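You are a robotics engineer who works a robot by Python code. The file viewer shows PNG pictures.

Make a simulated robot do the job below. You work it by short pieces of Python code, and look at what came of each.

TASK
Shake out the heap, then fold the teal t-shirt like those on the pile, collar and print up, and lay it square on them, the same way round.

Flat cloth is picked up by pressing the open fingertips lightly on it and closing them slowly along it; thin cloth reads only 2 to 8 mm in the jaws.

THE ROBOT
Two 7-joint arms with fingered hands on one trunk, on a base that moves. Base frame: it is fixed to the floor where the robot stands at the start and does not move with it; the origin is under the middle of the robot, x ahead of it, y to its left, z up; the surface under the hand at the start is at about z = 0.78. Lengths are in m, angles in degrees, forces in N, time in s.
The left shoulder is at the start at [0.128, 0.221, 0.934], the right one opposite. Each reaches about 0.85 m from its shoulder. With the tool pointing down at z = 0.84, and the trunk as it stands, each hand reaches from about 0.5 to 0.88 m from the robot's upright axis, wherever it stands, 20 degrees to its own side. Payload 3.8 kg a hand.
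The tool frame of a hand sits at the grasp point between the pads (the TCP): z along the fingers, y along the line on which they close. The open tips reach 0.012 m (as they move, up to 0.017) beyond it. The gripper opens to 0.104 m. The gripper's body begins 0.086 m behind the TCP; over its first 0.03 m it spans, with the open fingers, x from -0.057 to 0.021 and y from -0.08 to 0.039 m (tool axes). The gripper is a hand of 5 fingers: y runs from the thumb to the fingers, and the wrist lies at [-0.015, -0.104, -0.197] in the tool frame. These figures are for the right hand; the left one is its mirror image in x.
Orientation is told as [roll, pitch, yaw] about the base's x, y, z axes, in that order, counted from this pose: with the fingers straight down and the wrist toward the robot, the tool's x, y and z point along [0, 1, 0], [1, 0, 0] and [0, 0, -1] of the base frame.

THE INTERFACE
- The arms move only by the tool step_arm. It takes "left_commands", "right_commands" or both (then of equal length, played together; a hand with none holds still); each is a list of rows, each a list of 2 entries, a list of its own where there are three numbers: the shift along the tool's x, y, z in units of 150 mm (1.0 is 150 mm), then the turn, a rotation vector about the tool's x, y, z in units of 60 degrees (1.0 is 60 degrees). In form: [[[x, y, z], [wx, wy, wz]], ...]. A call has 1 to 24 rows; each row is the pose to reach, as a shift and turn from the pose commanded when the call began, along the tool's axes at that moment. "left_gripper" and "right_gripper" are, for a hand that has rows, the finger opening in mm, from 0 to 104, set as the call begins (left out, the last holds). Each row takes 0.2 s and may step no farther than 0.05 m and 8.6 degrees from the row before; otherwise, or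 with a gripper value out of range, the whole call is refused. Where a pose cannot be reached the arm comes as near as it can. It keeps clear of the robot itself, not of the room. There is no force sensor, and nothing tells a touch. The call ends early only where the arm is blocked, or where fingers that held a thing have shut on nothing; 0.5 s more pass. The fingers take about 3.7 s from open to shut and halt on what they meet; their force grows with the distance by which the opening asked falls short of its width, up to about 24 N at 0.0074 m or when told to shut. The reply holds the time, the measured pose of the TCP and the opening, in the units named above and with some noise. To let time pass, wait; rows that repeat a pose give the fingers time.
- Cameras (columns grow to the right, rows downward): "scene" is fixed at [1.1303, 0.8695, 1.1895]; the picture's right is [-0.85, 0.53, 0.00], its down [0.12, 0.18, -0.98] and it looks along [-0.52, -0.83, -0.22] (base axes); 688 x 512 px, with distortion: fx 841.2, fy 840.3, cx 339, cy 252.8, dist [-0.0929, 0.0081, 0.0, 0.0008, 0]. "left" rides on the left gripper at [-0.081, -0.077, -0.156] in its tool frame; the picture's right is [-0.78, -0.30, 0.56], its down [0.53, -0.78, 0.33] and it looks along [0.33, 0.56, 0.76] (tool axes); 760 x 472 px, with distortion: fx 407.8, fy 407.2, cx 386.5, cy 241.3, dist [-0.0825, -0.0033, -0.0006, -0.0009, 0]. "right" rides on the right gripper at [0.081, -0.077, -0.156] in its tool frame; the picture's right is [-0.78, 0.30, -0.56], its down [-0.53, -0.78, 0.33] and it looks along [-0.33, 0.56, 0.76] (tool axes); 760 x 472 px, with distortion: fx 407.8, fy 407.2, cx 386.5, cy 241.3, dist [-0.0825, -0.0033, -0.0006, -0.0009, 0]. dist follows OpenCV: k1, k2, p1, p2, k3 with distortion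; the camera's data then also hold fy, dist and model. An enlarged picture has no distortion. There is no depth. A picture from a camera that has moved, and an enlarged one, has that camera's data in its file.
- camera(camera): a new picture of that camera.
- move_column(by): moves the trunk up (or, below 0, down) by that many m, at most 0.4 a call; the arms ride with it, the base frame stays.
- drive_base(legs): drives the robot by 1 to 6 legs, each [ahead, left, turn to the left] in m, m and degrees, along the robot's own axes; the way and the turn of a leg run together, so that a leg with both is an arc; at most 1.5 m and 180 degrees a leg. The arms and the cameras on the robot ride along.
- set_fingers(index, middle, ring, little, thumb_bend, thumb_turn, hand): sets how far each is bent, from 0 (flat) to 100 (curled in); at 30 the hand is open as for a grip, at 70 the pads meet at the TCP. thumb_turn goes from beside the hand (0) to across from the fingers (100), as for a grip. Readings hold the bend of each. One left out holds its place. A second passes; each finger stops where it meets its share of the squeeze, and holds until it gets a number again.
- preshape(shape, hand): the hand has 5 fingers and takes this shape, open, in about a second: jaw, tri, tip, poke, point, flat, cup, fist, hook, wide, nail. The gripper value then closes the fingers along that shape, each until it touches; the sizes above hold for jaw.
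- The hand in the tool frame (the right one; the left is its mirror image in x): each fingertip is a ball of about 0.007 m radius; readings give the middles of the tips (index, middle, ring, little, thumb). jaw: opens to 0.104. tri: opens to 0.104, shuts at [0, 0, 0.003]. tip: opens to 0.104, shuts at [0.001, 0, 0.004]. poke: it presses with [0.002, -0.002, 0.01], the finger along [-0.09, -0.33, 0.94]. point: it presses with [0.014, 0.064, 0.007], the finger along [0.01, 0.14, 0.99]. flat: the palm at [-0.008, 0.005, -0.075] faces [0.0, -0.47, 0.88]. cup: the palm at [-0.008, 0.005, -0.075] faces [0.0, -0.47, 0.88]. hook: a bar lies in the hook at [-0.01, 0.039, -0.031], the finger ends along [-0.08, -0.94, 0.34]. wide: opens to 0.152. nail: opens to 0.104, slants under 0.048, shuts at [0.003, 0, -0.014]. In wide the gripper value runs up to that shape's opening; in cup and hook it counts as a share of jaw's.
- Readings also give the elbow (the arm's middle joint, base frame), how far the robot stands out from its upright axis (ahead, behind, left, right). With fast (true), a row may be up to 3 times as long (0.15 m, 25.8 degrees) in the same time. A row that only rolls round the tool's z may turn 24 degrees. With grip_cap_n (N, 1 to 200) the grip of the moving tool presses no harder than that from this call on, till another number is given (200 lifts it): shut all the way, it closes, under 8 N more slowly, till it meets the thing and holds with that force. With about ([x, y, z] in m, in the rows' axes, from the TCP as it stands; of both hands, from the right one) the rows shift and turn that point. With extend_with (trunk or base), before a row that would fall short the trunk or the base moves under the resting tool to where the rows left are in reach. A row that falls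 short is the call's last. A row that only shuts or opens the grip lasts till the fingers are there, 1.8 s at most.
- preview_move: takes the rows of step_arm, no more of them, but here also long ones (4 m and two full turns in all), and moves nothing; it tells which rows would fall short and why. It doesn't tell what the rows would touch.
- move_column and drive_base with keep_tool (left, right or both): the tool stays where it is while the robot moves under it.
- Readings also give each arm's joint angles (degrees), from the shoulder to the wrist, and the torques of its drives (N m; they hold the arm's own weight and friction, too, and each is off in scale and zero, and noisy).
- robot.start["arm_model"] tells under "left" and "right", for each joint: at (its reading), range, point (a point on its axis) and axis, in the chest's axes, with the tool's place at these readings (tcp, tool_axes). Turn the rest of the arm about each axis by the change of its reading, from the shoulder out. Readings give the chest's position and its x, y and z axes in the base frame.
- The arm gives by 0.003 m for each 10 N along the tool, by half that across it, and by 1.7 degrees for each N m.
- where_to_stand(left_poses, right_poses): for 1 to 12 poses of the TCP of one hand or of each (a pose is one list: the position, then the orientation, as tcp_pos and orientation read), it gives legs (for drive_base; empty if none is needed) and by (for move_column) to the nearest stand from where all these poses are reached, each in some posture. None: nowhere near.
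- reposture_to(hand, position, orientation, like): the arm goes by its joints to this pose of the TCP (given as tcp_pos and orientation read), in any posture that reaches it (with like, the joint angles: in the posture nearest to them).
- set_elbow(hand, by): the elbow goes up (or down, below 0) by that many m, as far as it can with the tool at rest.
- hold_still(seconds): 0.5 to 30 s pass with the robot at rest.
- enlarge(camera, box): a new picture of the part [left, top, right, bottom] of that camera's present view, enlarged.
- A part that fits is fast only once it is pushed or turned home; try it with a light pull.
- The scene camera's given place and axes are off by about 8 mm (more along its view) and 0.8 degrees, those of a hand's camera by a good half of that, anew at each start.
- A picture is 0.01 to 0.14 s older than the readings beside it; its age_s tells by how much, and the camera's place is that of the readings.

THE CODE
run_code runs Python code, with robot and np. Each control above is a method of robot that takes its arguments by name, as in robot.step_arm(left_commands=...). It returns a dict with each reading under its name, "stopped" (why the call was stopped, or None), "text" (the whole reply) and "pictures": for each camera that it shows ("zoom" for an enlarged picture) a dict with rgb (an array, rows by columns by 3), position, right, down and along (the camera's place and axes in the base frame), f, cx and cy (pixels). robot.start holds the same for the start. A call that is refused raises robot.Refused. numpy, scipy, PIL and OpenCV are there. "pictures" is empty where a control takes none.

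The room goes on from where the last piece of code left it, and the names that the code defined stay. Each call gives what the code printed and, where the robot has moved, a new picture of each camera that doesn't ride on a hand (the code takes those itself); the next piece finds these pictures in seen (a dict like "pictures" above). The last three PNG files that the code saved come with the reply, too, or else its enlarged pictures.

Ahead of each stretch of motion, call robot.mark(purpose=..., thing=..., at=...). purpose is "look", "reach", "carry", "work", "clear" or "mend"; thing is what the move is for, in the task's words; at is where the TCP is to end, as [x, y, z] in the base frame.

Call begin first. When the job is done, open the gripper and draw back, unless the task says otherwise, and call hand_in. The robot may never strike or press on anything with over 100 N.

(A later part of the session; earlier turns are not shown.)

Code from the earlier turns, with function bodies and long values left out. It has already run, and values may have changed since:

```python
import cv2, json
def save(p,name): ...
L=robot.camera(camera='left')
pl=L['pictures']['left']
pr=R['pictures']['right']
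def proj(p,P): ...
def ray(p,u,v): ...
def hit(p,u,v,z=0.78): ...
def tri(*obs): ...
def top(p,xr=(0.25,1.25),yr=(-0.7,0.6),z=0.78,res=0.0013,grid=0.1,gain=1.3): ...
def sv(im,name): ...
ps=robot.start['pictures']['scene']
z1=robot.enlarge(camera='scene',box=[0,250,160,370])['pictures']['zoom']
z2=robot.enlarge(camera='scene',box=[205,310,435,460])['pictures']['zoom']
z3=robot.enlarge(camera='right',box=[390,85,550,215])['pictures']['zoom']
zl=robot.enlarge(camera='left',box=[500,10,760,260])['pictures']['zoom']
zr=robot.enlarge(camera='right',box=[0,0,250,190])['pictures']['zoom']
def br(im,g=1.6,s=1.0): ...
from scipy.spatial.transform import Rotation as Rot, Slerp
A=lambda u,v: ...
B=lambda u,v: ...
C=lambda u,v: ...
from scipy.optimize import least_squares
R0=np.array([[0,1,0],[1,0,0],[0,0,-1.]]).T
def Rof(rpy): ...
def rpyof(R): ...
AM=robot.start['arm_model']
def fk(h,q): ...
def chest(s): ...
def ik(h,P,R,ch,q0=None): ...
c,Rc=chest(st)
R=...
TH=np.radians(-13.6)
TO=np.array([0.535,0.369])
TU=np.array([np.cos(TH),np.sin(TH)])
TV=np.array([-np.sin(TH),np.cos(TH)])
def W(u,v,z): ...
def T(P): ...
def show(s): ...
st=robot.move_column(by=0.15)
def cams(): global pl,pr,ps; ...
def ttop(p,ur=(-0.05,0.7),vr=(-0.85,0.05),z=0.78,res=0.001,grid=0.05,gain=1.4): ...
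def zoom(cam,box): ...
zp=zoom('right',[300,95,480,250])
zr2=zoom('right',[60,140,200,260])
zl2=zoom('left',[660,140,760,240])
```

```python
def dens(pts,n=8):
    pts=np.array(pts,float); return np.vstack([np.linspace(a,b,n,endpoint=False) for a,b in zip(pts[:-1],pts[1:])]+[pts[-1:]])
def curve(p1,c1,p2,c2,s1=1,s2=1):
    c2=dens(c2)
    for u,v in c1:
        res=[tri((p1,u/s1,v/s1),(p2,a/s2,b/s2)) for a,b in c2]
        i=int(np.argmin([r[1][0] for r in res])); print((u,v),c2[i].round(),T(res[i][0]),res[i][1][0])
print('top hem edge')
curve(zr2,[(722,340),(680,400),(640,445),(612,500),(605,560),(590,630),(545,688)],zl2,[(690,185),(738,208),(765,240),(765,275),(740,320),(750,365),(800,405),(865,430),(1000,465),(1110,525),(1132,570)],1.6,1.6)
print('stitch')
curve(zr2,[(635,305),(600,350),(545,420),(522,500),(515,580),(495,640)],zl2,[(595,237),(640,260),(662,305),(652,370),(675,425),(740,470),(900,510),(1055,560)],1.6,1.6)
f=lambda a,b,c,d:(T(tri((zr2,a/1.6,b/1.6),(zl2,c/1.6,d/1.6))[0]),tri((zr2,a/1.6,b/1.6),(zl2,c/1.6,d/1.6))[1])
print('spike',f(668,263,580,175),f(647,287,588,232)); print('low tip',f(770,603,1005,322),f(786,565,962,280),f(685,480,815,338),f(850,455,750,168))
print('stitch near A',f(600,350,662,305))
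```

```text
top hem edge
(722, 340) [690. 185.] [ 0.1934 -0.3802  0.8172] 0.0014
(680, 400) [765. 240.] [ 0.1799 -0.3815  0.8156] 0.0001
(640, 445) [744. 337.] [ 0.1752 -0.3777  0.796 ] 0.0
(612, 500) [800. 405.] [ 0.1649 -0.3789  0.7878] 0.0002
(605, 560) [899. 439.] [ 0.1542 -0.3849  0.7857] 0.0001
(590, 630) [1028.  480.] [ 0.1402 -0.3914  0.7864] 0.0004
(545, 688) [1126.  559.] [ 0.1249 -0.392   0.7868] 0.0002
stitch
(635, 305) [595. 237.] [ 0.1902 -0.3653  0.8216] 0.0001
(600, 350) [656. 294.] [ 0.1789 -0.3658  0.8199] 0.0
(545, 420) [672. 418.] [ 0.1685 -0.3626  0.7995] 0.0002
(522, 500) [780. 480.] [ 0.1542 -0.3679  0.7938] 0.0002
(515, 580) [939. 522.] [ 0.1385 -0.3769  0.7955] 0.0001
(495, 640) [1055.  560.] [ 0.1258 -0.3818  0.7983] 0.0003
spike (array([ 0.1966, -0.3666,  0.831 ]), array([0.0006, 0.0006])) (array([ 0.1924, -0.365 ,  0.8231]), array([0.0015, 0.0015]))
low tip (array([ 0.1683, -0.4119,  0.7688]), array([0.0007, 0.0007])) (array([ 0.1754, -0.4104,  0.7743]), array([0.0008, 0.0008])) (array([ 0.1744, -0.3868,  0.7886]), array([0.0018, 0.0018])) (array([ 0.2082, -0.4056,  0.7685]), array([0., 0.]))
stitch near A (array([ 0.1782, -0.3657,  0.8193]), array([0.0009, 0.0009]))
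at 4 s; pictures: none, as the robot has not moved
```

```python
from scipy.interpolate import PchipInterpolator
RT=Rot.from_euler('z',TH).as_matrix()
def pose(u,v,z,r=0,p=0,y=0): return W(u,v,z), RT@Rof([r,p,y])
def meas(h,s=None):
    s=s or st; return np.array(s[h+'_tcp_pos']),Rof(s[h+'_orientation'])
def tpose(PR): return np.r_[T(PR[0]),rpyof(RT.T@PR[1])]
cmd={}
def sync():
    for h in ('left','right'): cmd[h]=meas(h)
sync()
def path(h,wps,start=None):
    s0=start or cmd[h]
    Ps=[s0[0]]+[w[0] for w in wps]; Rs=[s0[1]]+[w[1] for w in wps]
    return np.array(Ps),Rot.from_matrix(np.array(Rs))
def plan(left=None,right=None,step=0.04,rstep=7.0,ease=True,start=None):
    H={h:[pose(*w) if len(w)!=2 else w for w in ws] for h,ws in (('left',left),('right',right)) if ws}
    PP={h:path(h,ws,start and start.get(h)) for h,ws in H.items()}
    n=len(next(iter(H.values())))
    seg=np.zeros(n)+1e-3
    for P,R in PP.values():
        seg=np.maximum(seg,np.maximum(np.linalg.norm(np.diff(P,axis=0),axis=1)/step,np.degrees((R[:-1].inv()*R[1:]).magnitude())/rstep))
    t=np.r_[0,np.cumsum(seg)]
    N=max(1,int(np.ceil(t[-1])))
    while True:
        if ease and N>=3:
            w=np.ones(N); w[0]=0.55; w[-1]=0.45
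            if N>=6: w[-2]=0.8
        else: w=np.ones(N)
        ts=np.minimum(np.cumsum(w)/w.sum()*t[-1],t[-1])
        out={}; ok=True
        for h,(P,R) in PP.items():
            Pi=PchipInterpolator(t,P,axis=0)(ts) if n>1 else P[0]+(P[1]-P[0])*(ts/t[-1])[:,None]
            Ri=Slerp(t,R)(ts)
            dP=np.linalg.norm(np.diff(np.vstack([P[:1],Pi]),axis=0),axis=1)
            Ra=Rot.concatenate([R[0],Ri]); dR=np.degrees((Ra[:-1].inv()*Ra[1:]).magnitude())
            if dP.max()>min(0.049,step*1.15) or dR.max()>min(8.4,rstep*1.15): ok=False
            out[h]=list(zip(Pi,Ri.as_matrix()))
        if ok: return out
        N+=1
def rows(h,pl_):
    P0,R0_=cmd[h]
    return [[(R0_.T@(P-P0)/0.15).round(5).tolist(),(np.degrees(Rot.from_matrix(R0_.T@R).as_rotvec())/60).round(5).tolist()] for P,R in pl_]
def brief(s=None):
    s=s or st
    print('t',s['time_s'],'stopped',s['stopped'],'trunk',s['trunk travel left (down, up)'],'base',s['robot x, y, heading'])
    for h in ('left','right'): print(' ',h,tpose(meas(h,s)).round(3),'w',s[h+'_width'],'q',np.round(s[h+'_joint angles']).astype(int).tolist(),'elb',T(s[h+'_elbow']).round(2))
def play(out,lg=None,rg=None,quiet=False,**kw):
    global st
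    N=len(next(iter(out.values()))); nch=int(np.ceil(N/24)); sz=int(np.ceil(N/nch))
    for i in range(0,N,sz):
        a=dict(kw)
        for h in out: a[h+'_commands']=rows(h,out[h][i:i+sz])
        if i==0:
            if lg is not None: a['left_gripper']=lg
            if rg is not None: a['right_gripper']=rg
        st=robot.step_arm(**a)
        bad=False
        for h in out:
            cmd[h]=out[h][i:i+sz][-1]
            P,R=meas(h); e=np.linalg.norm(P-cmd[h][0]); er=np.degrees(Rot.from_matrix(R.T@cmd[h][1]).magnitude())
            if e>0.008 or er>4: print('OFF',h,e,er); bad=True
        if st['stopped'] or bad:
            print(st['text'][:900]); sync(); break
    if not quiet: brief()
    return st
def prev(out):
    N=len(next(iter(out.values()))); idx=np.unique(np.linspace(0,N-1,min(N,24)).round().astype(int))
    r=robot.preview_move(**{h+'_commands':rows(h,[out[h][i] for i in idx]) for h in out}); print(r['text'][:700]); return r
def go(left=None,right=None,lg=None,rg=None,step=0.04,rstep=7.0,ease=True,quiet=False,**kw):
    return play(plan(left,right,step,rstep,ease),lg,rg,quiet,**kw)
brief()
o=plan(right=[(0.18,-0.36,0.90,0,0,0)]); print(len(o['right'])); prev(o)
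```

```text
t 4.1 stopped None trunk [-0.198, 0.258] base [0.0582, 0.1127, -13.2]
  left [ 0.081 -0.111  1.15   0.2    0.2    0.9  ] w 0.1037 q [97, 57, -45, 111, 74, -107, 44] elb [-0.17  0.1   1.13]
  right [ 0.039 -0.563  1.182  0.    -0.1   -0.2  ] w 0.1037 q [105, 54, -46, 115, 80, -113, 53] elb [-0.16 -0.8   1.16]
10
every row is in reach
right fingertips at the last pose, as now bent (base frame): [[0.681, -0.031, 0.899], [0.678, -0.048, 0.898], [0.674, -0.064, 0.902], [0.669, -0.078, 0.921], [0.566, -0.009, 0.9]]
at 4 s; pictures: scene
```

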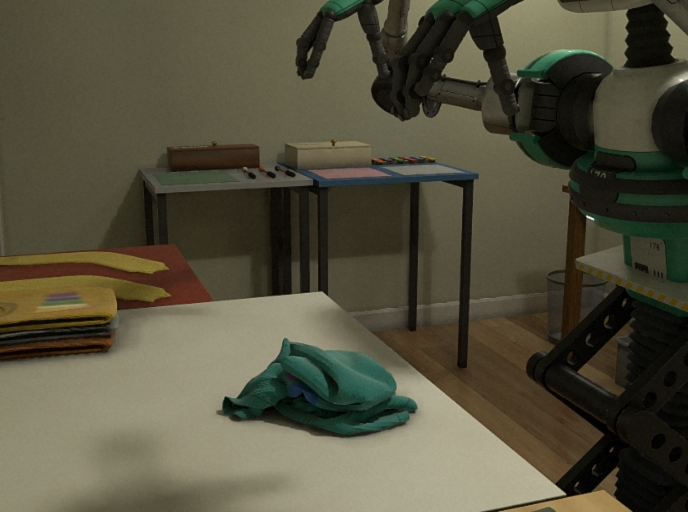

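```python
robot.mark(purpose='reach',thing='hem corner of the teal t-shirt',at=W(0.18,-0.355,0.82).tolist())
go(right=[(0.16,-0.39,0.96,0,0,0),(0.18,-0.36,0.875,0,0,0)],rg=30)
print(st['right_fingertips'])
cams(); save(pr,'r.png')
uv=proj(pr,W(0.185,-0.36,0.83)); print(uv)
zr3=zoom('right',[uv[0]-130,uv[1]-100,uv[0]+130,uv[1]+60]); sv(br(zr3['rgb'],1.9,1.6),'b.png')
zs3=zoom('scene',[225,265,365,385]); sv(br(zs3['rgb'],1.9,1.6),'c.png')
```

```text
t 7.0 stopped None trunk [-0.198, 0.258] base [0.0583, 0.1127, -13.2]
  left [ 0.08  -0.111  1.151  0.2    0.1    0.9  ] w 0.1037 q [98, 57, -45, 111, 74, -107, 44] elb [-0.17  0.1   1.13]
  right [ 0.178 -0.36   0.876 -0.2   -0.2   -0.2  ] w 0.0306 q [87, 24, -82, 93, 44, -81, 71] elb [-0.07 -0.67  1.06]
[[0.0067, 0.0216, 0.0043], [-0.0116, 0.0224, 0.0043], [-0.0267, 0.0231, -0.0003], [-0.0424, 0.0236, -0.0114], [0.0002, -0.023, 0.0027]]
[341.5044 322.5812]
at 7 s; pictures: scene, r.png, b.png, c.png
```

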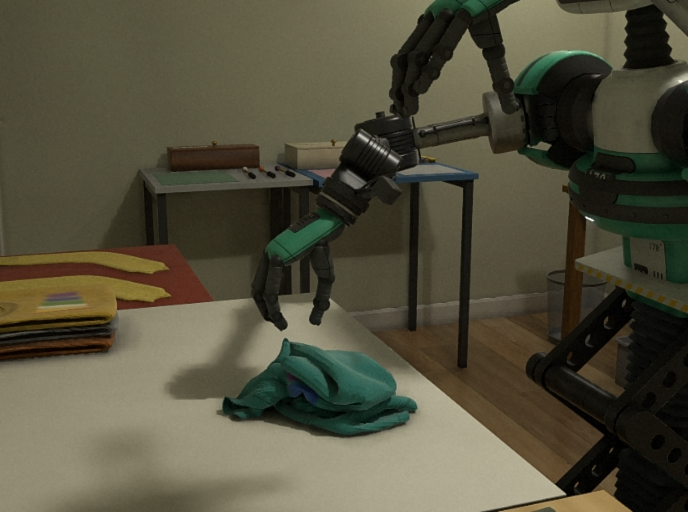

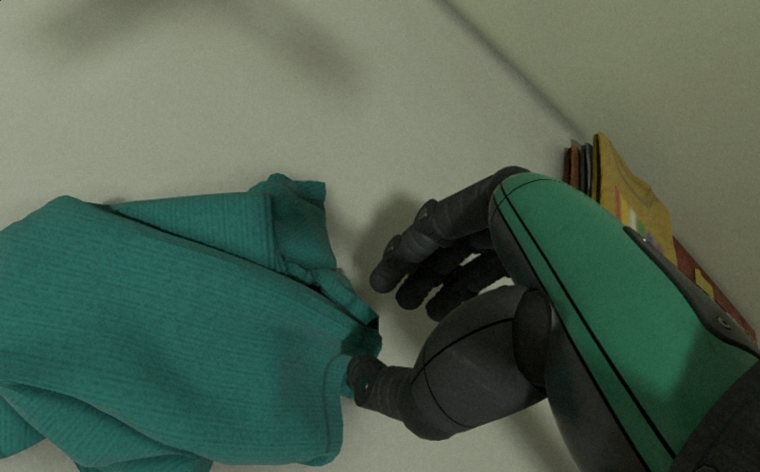

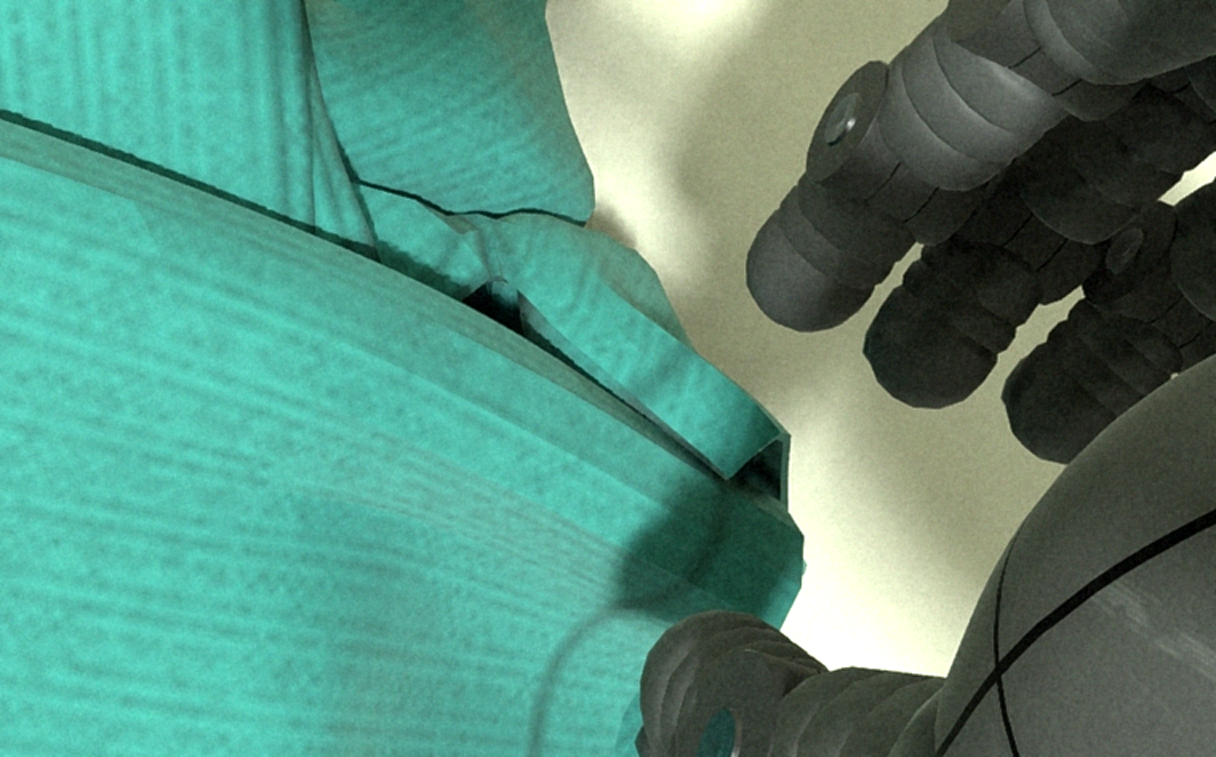

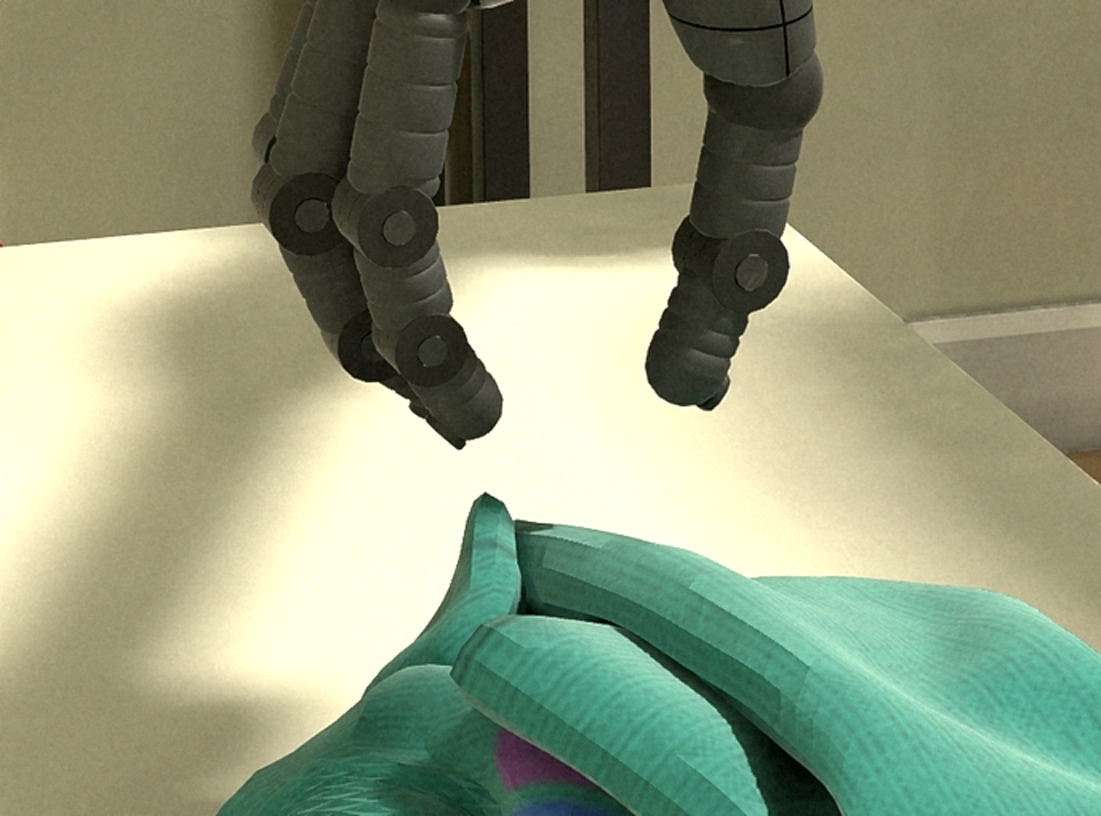

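```python
def tips(h,s=None):
    s=s or st; P,R=meas(h,s); return P+np.array(s[h+'_fingertips'])@R.T
tp=tips('right')
print(proj(zr3,tp)*1.6); print(proj(zs3,tp)*1.6)
CAL={'left':np.zeros(6),'right':np.zeros(6),'scene':np.zeros(6)}
def fix(p,cam,x=None):
    x=CAL[cam] if x is None else x
    M=np.array([p['right'],p['down'],p['along']]).T
    U,_,Vt=np.linalg.svd(M); M=U@Vt
    M2=M@Rot.from_rotvec(x[3:]).as_matrix()
    q=dict(p); q['position']=p['position']+M@x[:3]; q['right'],q['down'],q['along']=M2.T
    return q
pl0=L['pictures']['left']; pr0=R['pictures']['right'] if isinstance(R,dict) else None
KN=[] # (cam,pic,uv,point,sigma m)
KN+=[('right',zr3,np.array(uv)/1.6,tp[i],0.0007) for i,uv in ((0,(810,268)),(1,(928,345)),(2,(1063,400)))]
KN+=[('scene',zs3,np.array(uv)/1.6,tp[i],0.002) for i,uv in ((0,(465,402)),(4,(683,368)))]
PT={}
PT['spike']=[('left',zl,(1205,87),2),('right',zr2,(668,263),1.6),('left',zl2,(580,175),1.6),('right',zr3,(780,435),1.6),('scene',zs3,(485,493),1.6),('right',zr,(1043,522),2)]
PT['spike2']=[('right',zr2,(647,287),1.6),('left',zl2,(588,232),1.6),('right',zr3,(730,478),1.6)]
PT['low']=[('left',zl,(1466,245),2),('right',zr,(1060,855),2),('right',zr2,(770,603),1.6),('left',zl2,(1005,322),1.6)]
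PT['sleeve']=[('left',zl,(815,133),2),('right',zr,(1128,357),2),('scene',z2,(92,433),1.5)]
PT['stitchA']=[('right',zr2,(635,305),1.6),('left',zl2,(595,237),1.6),('right',zr3,(718,492),1.6)]
PT['corner']=[('left',pl0,(401,371),1),('scene',ps,(566,497),1)]
PT['red1']=[('right',z3,(318,288),1),('scene',z1,(385,243),1)]
PT['red2']=[('right',z3,(375,178),1),('scene',z1,(145,268),1)]
PT['lt1']=[('left',zl,(820,900),2),('scene',z2,(950,487),1.5)]
PT['lt2']=[('left',zl,(680,855),2),('scene',z2,(915,535),1.5)]
def bundle():
    names=list(PT); X0=[tri(*[(p,u/s,v/s) for c,p,(u,v),s in PT[n]])[0] for n in names]
    ci={'left':0,'right':6,'scene':12}
    def err(cam,p,uv,P,x):
        q=fix(p,cam,x[ci[cam]:ci[cam]+6]); return (proj(q,P)-uv)/q['f']*np.linalg.norm(P-q['position'])
    sig=np.r_[[.003]*3,[.005]*3,[.003]*3,[.005]*3,.005,.005,.01,[.009]*3]
    def f(x):
        r=[x[:18]/sig]
        for c,p,uv,P,s in KN: r.append(err(c,p,uv,P,x)/s)
        for i,n in enumerate(names):
            for c,p,uv,s in PT[n]: r.append(err(c,p,np.array(uv)/s,x[18+3*i:21+3*i],x)/0.002)
        return np.concatenate(r)
    r=least_squares(f,np.r_[np.zeros(18),np.ravel(X0)],loss='soft_l1',x_scale=0.005)
    for c,i in ci.items(): CAL[c]=r.x[i:i+6]; print(c,CAL[c][:3],np.degrees(CAL[c][3:]))
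    print('rms',np.sqrt(np.mean(r.fun[18:]**2)),np.abs(r.fun[18:]).max())
    for i,n in enumerate(names): print(n,T(r.x[18+3*i:21+3*i]))
bundle()
print([T(t) for t in tp])
```

```text
[[ 804.51    246.0229]
 [ 934.9259  323.1865]
 [1062.8623  374.2509]
 [1233.2977  417.0088]
 [ 725.7411  662.1207]]
[[496.4727 392.5978]
 [467.3283 365.0888]
 [443.4791 319.9764]
 [420.0132 242.6567]
 [715.3795 353.0901]]
left [ 0.0017 -0.0042 -0.001 ] [ 0.2593  0.3149 -0.1659]
right [ 0.0003 -0.0021  0.0006] [ 0.106  -0.1119  0.0605]
scene [ 0.0014 -0.0011 -0.0036] [0.1144 0.2579 0.0264]
rms 0.3910283270368591 1.3099417348531113
spike [ 0.1915 -0.3679  0.8512]
spike2 [ 0.1878 -0.367   0.8423]
low [ 0.1643 -0.4114  0.7927]
sleeve [ 0.2837 -0.3166  0.8021]
stitchA [ 0.1858 -0.367   0.841 ]
corner [ 0.0057 -0.0048  0.7782]
red1 [ 0.4268 -0.621   0.8422]
red2 [ 0.507  -0.6132  0.8433]
lt1 [ 0.0622 -0.2412  0.7855]
lt2 [ 0.0849 -0.2142  0.7863]
[array([ 0.1998, -0.3538,  0.8723]), array([ 0.2005, -0.3721,  0.8723]), array([ 0.2011, -0.3872,  0.877 ]), array([ 0.2016, -0.4029,  0.8881]), array([ 0.1552, -0.3601,  0.8737])]
at 7 s; pictures: none, as the robot has not moved
```

```python
r3=fix(zr3,'right'); l2=fix(zl2,'left'); r2=fix(zr2,'right'); s3=fix(zs3,'scene')
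print('A ridge facet line')
curve(r3,[(790,535),(700,490),(600,430),(500,370),(400,312),(290,262),(150,205)],s3,[(517,545),(560,545),(620,565),(700,598),(760,635),(815,665)],1.6,1.6)
print('A far silhouette')
curve(r3,[(785,510),(700,460),(600,385),(500,322),(400,268),(290,218),(150,162)],l2,[(690,185),(600,232),(450,300),(300,380),(150,478),(0,600)],1.6,1.6)
print('B near edge')
curve(r3,[(730,478),(665,425),(590,365),(522,310)],l2,[(588,232),(470,278),(330,332)],1.6,1.6)
print('B top edge')
curve(r3,[(780,435),(700,365),(620,295),(550,250),(480,225)],l2,[(580,175),(450,222),(360,262),(280,300),(230,330)],1.6,1.6)
print('notch',T(tri((r3,500/1.6,280/1.6),(r2,512/1.6,172/1.6),(l2,292/1.6,347/1.6))[0]))
```

```text
A ridge facet line
(790, 535) [517. 545.] [ 0.1852 -0.379   0.8373] 0.0025
(700, 490) [522. 545.] [ 0.1856 -0.3658  0.8402] 0.0
(600, 430) [555. 545.] [ 0.1838 -0.3493  0.8452] 0.0001
(500, 370) [582. 552.] [ 0.1827 -0.3346  0.8484] 0.0
(400, 312) [612. 562.] [ 0.1813 -0.3211  0.8509] 0.0003
(290, 262) [640. 573.] [ 0.1796 -0.3084  0.8526] 0.0
(150, 205) [680. 590.] [ 0.1767 -0.2936  0.8541] 0.0002
A far silhouette
(785, 510) [634. 214.] [ 0.1742 -0.3601  0.8734] 0.0
(700, 460) [562. 249.] [ 0.1829 -0.3588  0.8531] 0.0003
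(600, 385) [431. 310.] [ 0.1754 -0.336   0.8745] 0.0004
(500, 322) [338. 360.] [ 0.178  -0.3257  0.8692] 0.0005
(400, 268) [262. 404.] [ 0.178  -0.3152  0.8682] 0.0001
(290, 218) [188. 454.] [ 0.1759 -0.3035  0.8705] 0.0002
(150, 162) [ 94. 524.] [ 0.1769 -0.2909  0.8627] 0.0002
B near edge
(730, 478) [588. 232.] [ 0.1818 -0.3614  0.8561] 0.0
(665, 425) [514. 261.] [ 0.1866 -0.3554  0.8482] 0.0003
(590, 365) [418. 298.] [ 0.1877 -0.3433  0.8502] 0.0
(522, 310) [330. 332.] [ 0.1917 -0.3346  0.8449] 0.0005
B top edge
(780, 435) [580. 175.] [ 0.1909 -0.367   0.8531] 0.0
(700, 365) [482. 210.] [ 0.1969 -0.3583  0.8452] 0.0004
(620, 295) [371. 257.] [ 0.1945 -0.3415  0.8551] 0.0001
(550, 250) [300. 290.] [ 0.1983 -0.3343  0.8482] 0.0
(480, 225) [236. 326.] [ 0.2075 -0.3313  0.8262] 0.0001
notch [ 0.1988 -0.334   0.8323]
at 7 s; pictures: none, as the robot has not moved
```

```python
go(right=[(0.173,-0.318,0.866,0,0,0),(0.171,-0.314,0.837,0,0,0),(0.161,-0.326,0.833,0,0,0),(0.160,-0.347,0.829,0,0,0)],step=0.018)
cams()
def zat(cam,P,w=130,name=None,g=1.9,s=1.4,off=(0,0)):
    p={'left':pl,'right':pr,'scene':ps}[cam]; uv=proj(fix(p,cam),P)+off; H,Wd=p['rgb'].shape[:2]; h=w*H/Wd
    cx=np.clip(uv[0],w,Wd-w); cy=np.clip(uv[1],h,H-h)
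    z=zoom(cam,[cx-w,cy-h,cx+w,cy+h])
    if name: sv(br(z['rgb'],g,s),name)
    return fix(z,cam)
a=zat('right',cmd['right'][0],110,'a.png'); b=zat('scene',cmd['right'][0],60,'b.png'); c=zat('left',cmd['right'][0],65,'c.png')
```

```text
t 8.9 stopped None trunk [-0.198, 0.258] base [0.0583, 0.1127, -13.2]
  left [ 0.081 -0.111  1.151  0.2    0.1    0.9  ] w 0.1037 q [98, 57, -45, 111, 74, -107, 44] elb [-0.17  0.1   1.13]
  right [ 0.158 -0.347  0.831  0.     0.2   -0.2  ] w 0.0306 q [83, 23, -85, 95, 39, -79, 76] elb [-0.08 -0.66  1.04]
at 9 s; pictures: scene, a.png, b.png, c.png
```

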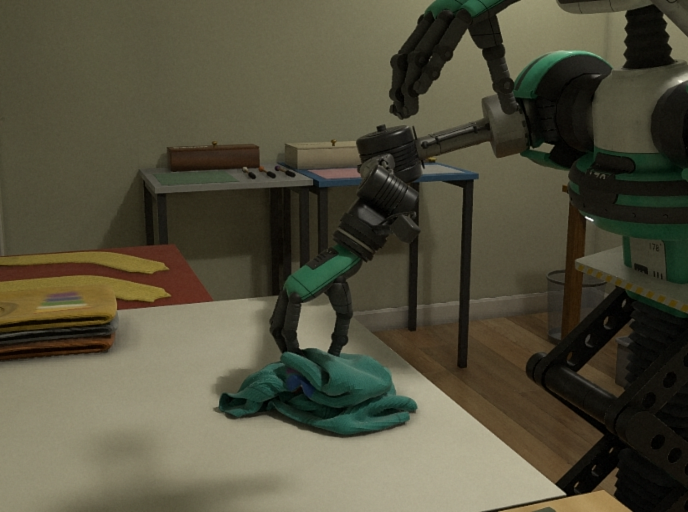

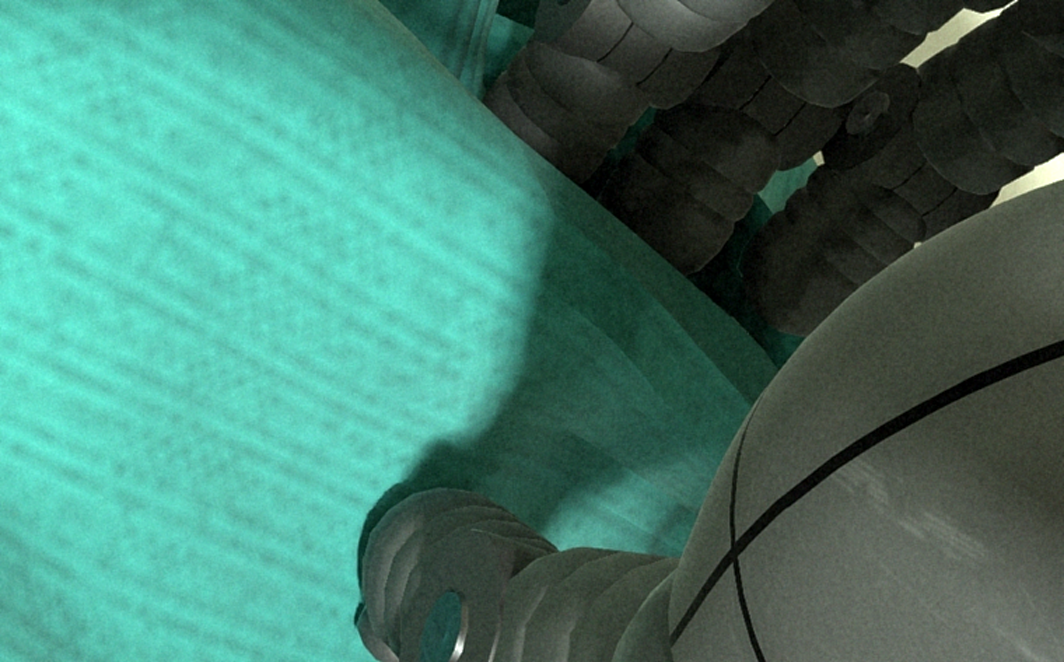

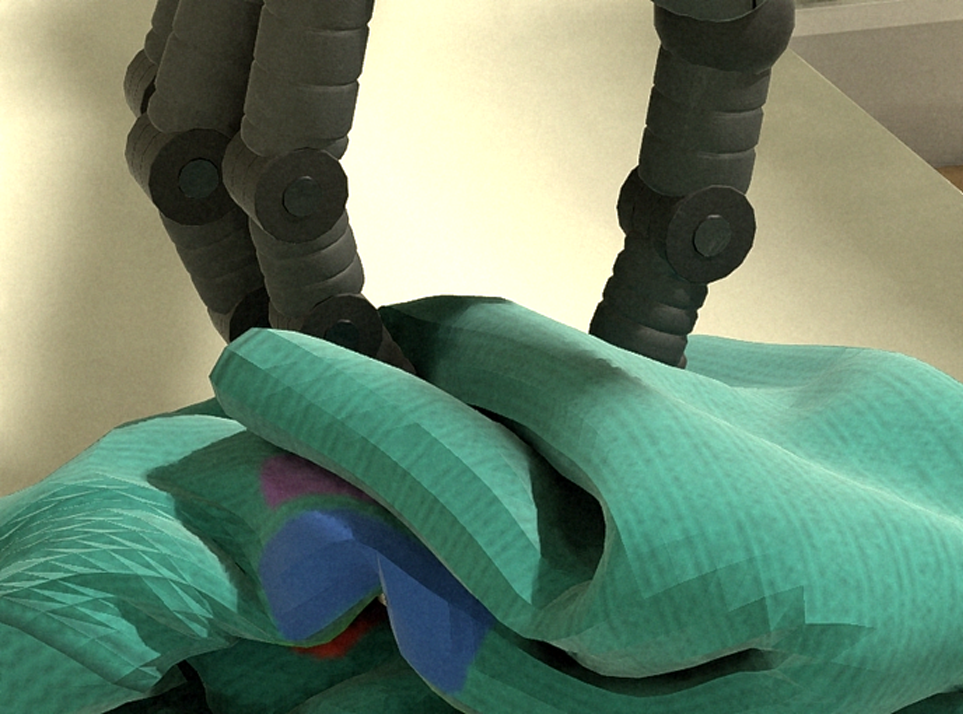

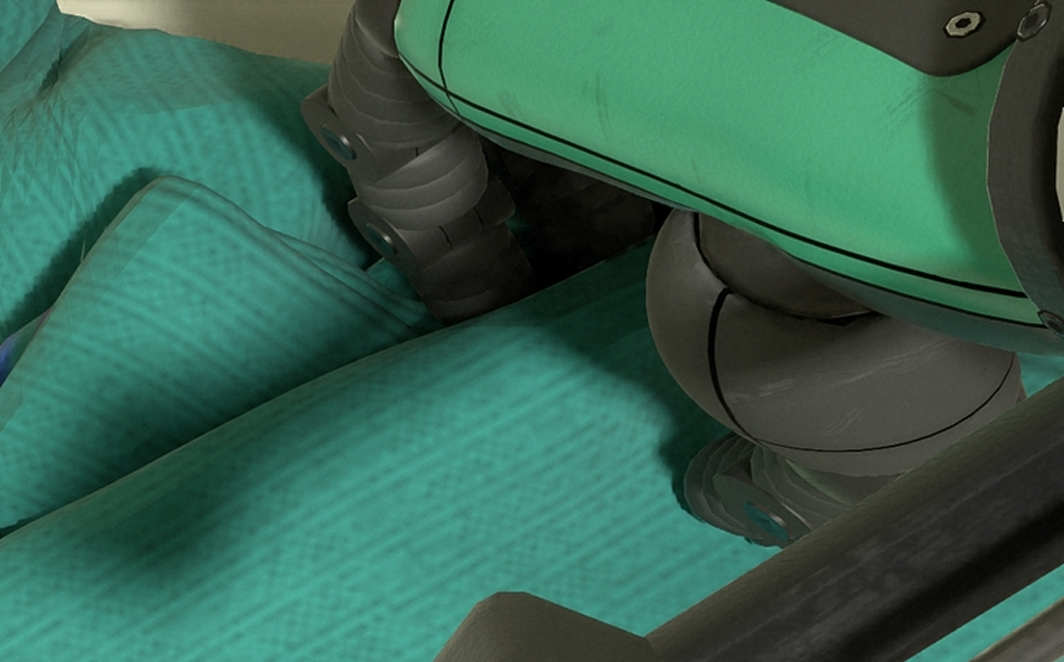

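```python
def grip(lg=None,rg=None,n=1,**kw):
    o={}
    if lg is not None: o['left']=[cmd['left']]*n
    if rg is not None: o['right']=[cmd['right']]*n
    return play(o,lg,rg,**kw)
grip(rg=0)
robot.mark(purpose='work',thing='shake out the teal t-shirt',at=W(0.2,-0.42,1.42).tolist())
go(right=[(0.165,-0.35,0.87,0,0,0),(0.175,-0.36,0.95,0,0,10)],step=0.03)
cams(); save(pr,'r.png'); b=zat('scene',cmd['right'][0]-[0,0,0.06],130,'b.png'); c=zat('left',cmd['right'][0]-[0,0,0.06],140,'c.png')
```

```text
t 11.7 stopped None trunk [-0.198, 0.258] base [0.0583, 0.1127, -13.2]
  left [ 0.081 -0.111  1.151  0.2    0.1    0.9  ] w 0.1037 q [98, 57, -45, 111, 74, -107, 44] elb [-0.17  0.1   1.13]
  right [ 0.158 -0.347  0.831 -0.1    0.2   -0.2  ] w 0.0 q [83, 23, -85, 95, 39, -79, 75] elb [-0.08 -0.66  1.04]
t 13.2 stopped None trunk [-0.198, 0.258] base [0.0583, 0.1127, -13.2]
  left [ 0.081 -0.111  1.151  0.2    0.1    0.9  ] w 0.1037 q [98, 57, -45, 111, 74, -107, 44] elb [-0.17  0.1   1.13]
  right [ 0.174 -0.36   0.952 -0.2    0.1   10.1  ] w 0.0 q [93, 26, -76, 96, 53, -82, 58] elb [-0.07 -0.68  1.09]
at 14 s; pictures: scene, r.png, b.png, c.png
```

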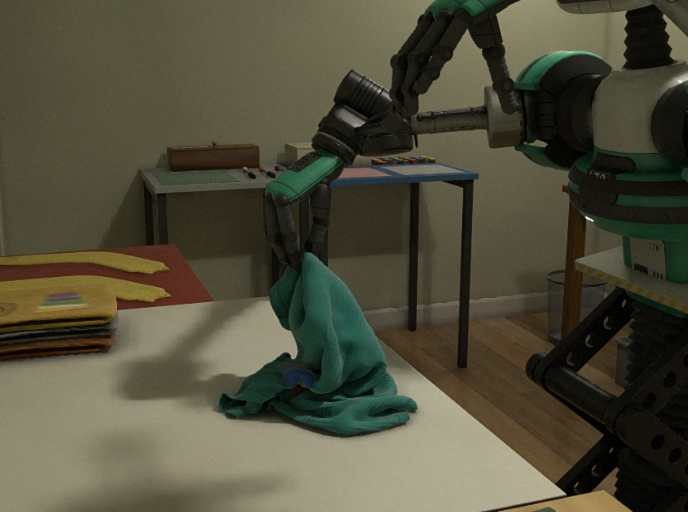

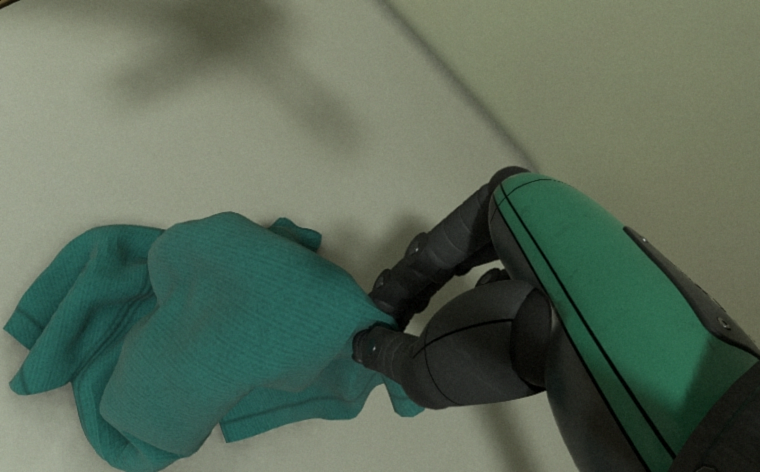

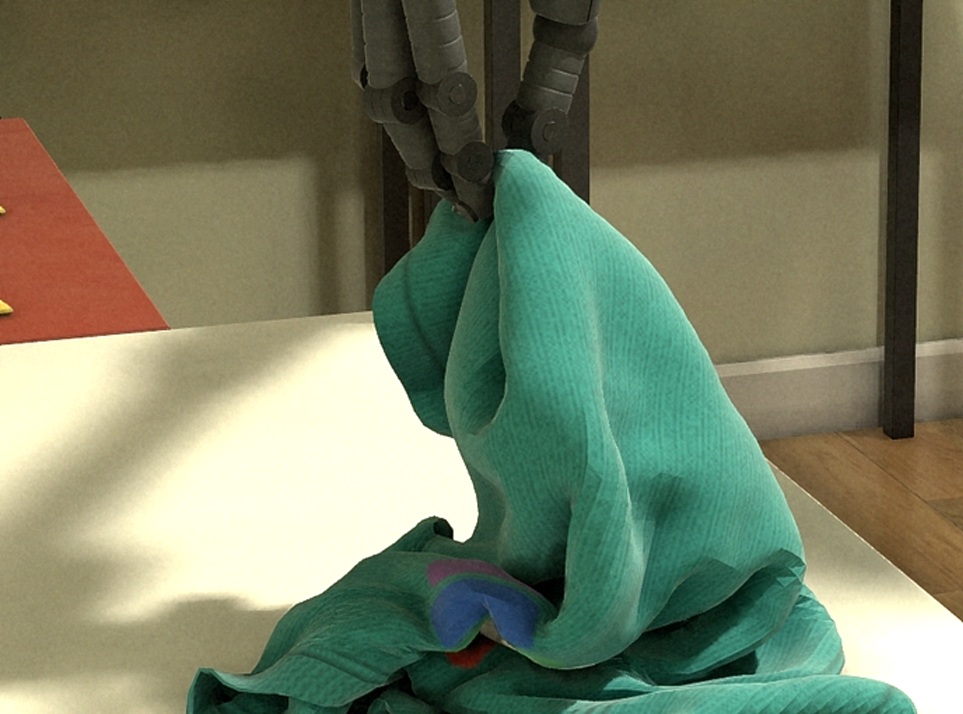

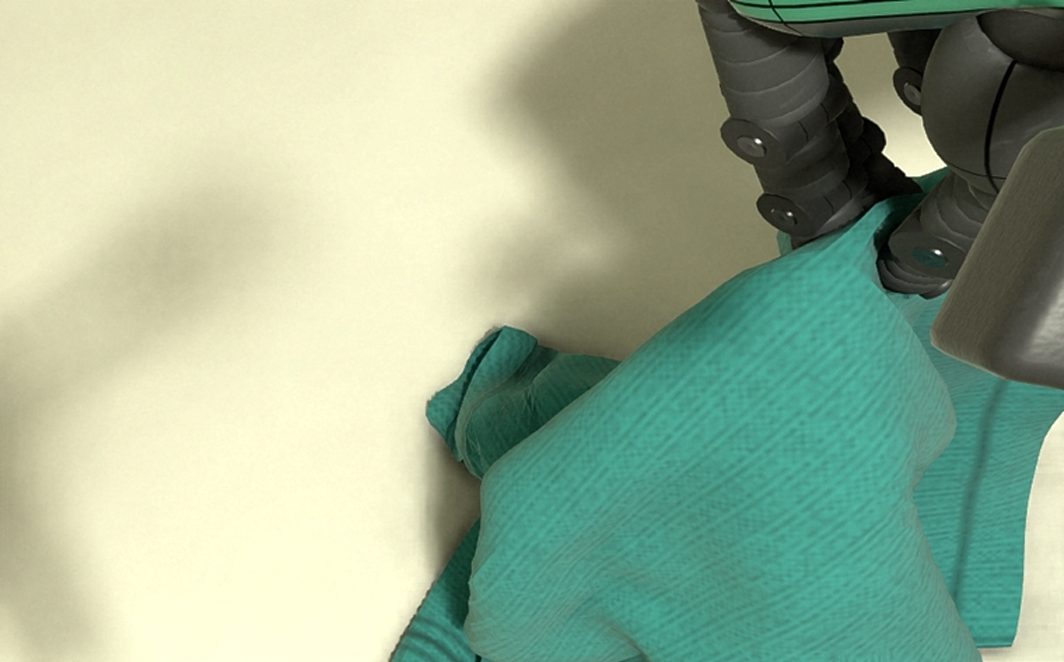

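```python
for end in [(0.2,-0.42,1.42,0,-60,55),(0.2,-0.42,1.42,0,-75,45),(0.2,-0.42,1.46,0,-75,45)]:
    o=plan(right=[(0.19,-0.39,1.15,0,-25,30),end]); print(len(o['right'])); prev(o)
    q,e,er=ik('right',*pose(*end),chest(st),st['right_joint angles']); print(q.round(),e,er)
```

```text
12
every row is in reach
right fingertips at the last pose, as now bent (base frame): [[0.632, -0.077, 1.424], [0.639, -0.086, 1.422], [0.648, -0.105, 1.421], [0.65, -0.123, 1.429], [0.627, -0.086, 1.41]]
[102.  26. -29.  74.  89. -54. -12.] 5.254029171474238e-07 0.0004644963102363652
13
every row is in reach
right fingertips at the last pose, as now bent (base frame): [[0.632, -0.078, 1.426], [0.639, -0.088, 1.424], [0.644, -0.108, 1.422], [0.642, -0.127, 1.426], [0.63, -0.084, 1.41]]
[ 99.  39. -44.  91.  73. -24.  13.] 6.487099981405547e-07 0.0005612547562039908
13
every row is in reach
right fingertips at the last pose, as now bent (base frame): [[0.632, -0.078, 1.466], [0.639, -0.088, 1.464], [0.644, -0.108, 1.462], [0.642, -0.127, 1.466], [0.63, -0.084, 1.45]]
[103.  34. -40.  85.  75. -30.   8.] 7.019568375108721e-07 0.000499383323417991
at 14 s; pictures: scene
```

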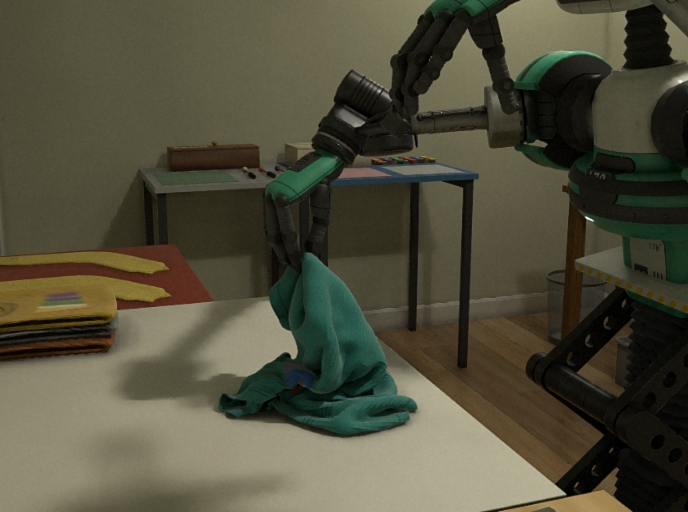

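```python
robot.mark(purpose='work',thing='shake out the teal t-shirt',at=W(0.2,-0.42,1.38).tolist())
go(right=[(0.19,-0.39,1.15,0,-22,32),(0.2,-0.42,1.38,0,-55,55)],step=0.036)
cams(); save(pr,'r.png'); save(pl,'l.png'); sv(br(zoom('scene',[130,0,530,400])['rgb'],1.8,1.5),'c.png')
```

```text
t 16.9 stopped None trunk [-0.198, 0.258] base [0.0583, 0.1127, -13.2]
  left [ 0.081 -0.111  1.151  0.2    0.1    0.9  ] w 0.1037 q [98, 57, -45, 111, 74, -107, 44] elb [-0.17  0.1   1.13]
  right [  0.199  -0.419   1.381  -0.1   -54.6    55.1  ] w 0.0 q [103, 32, -38, 77, 96, -52, -11] elb [-0.09 -0.72  1.16]
at 18 s; pictures: scene, r.png, l.png, c.png
```

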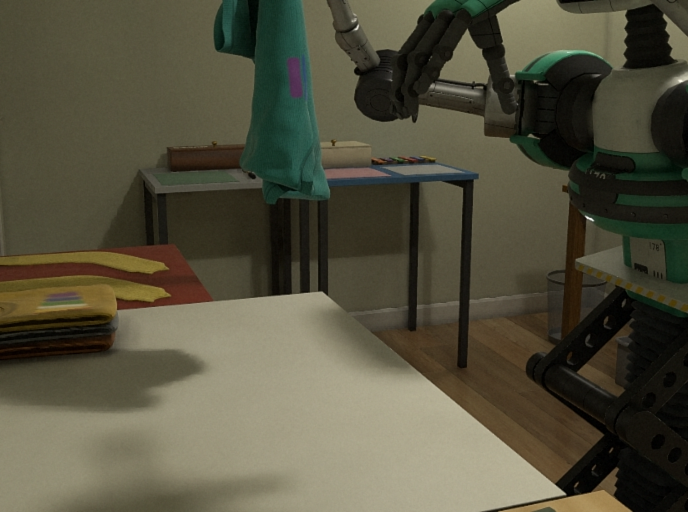

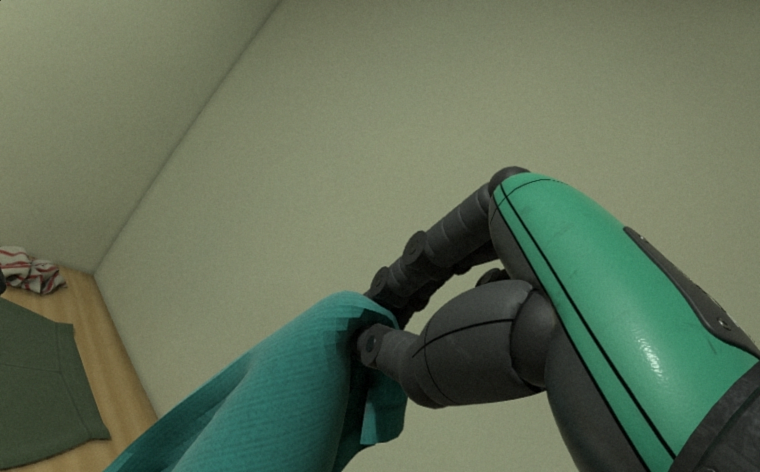

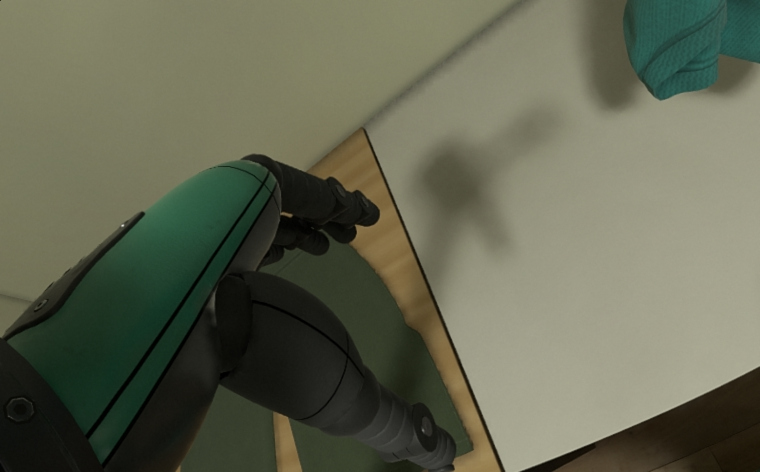

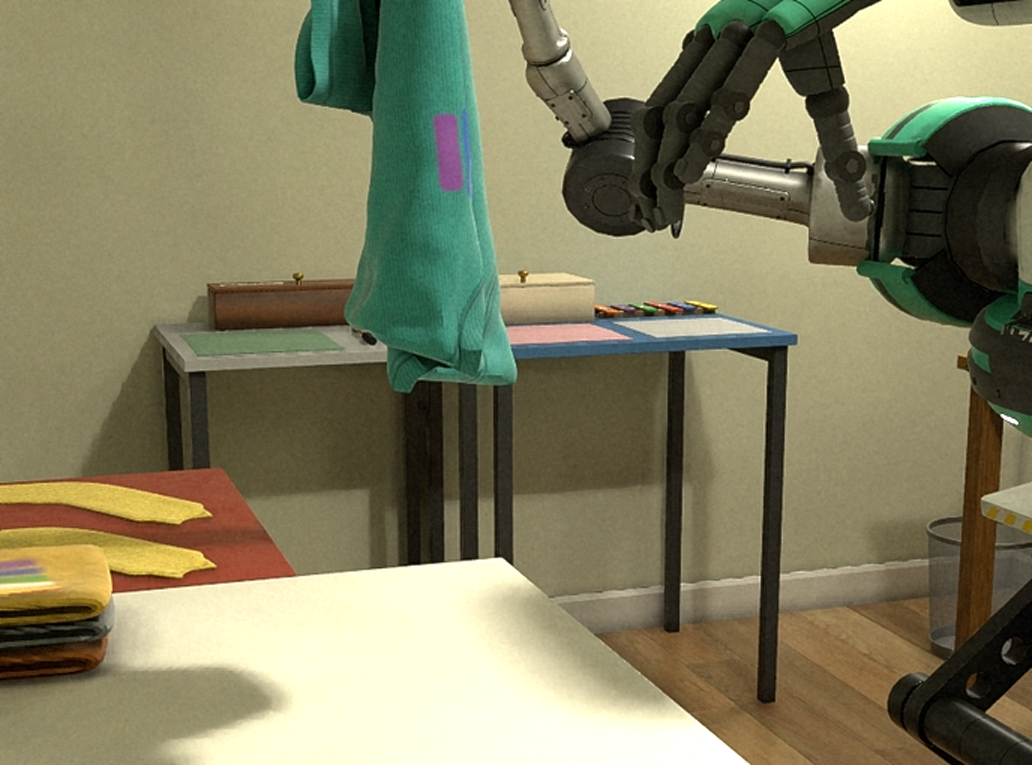

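```python
sv(br(zoom('right',[200,270,520,472])['rgb'],2.0,1.4),'a.png')
sv(br(zoom('scene',[170,0,390,215])['rgb'],2.0,1.5),'b.png')
sv(br(zoom('left',[590,0,760,110])['rgb'],2.0,1.3),'c.png')
```

```text
at 19 s; pictures: a.png, b.png, c.png
```

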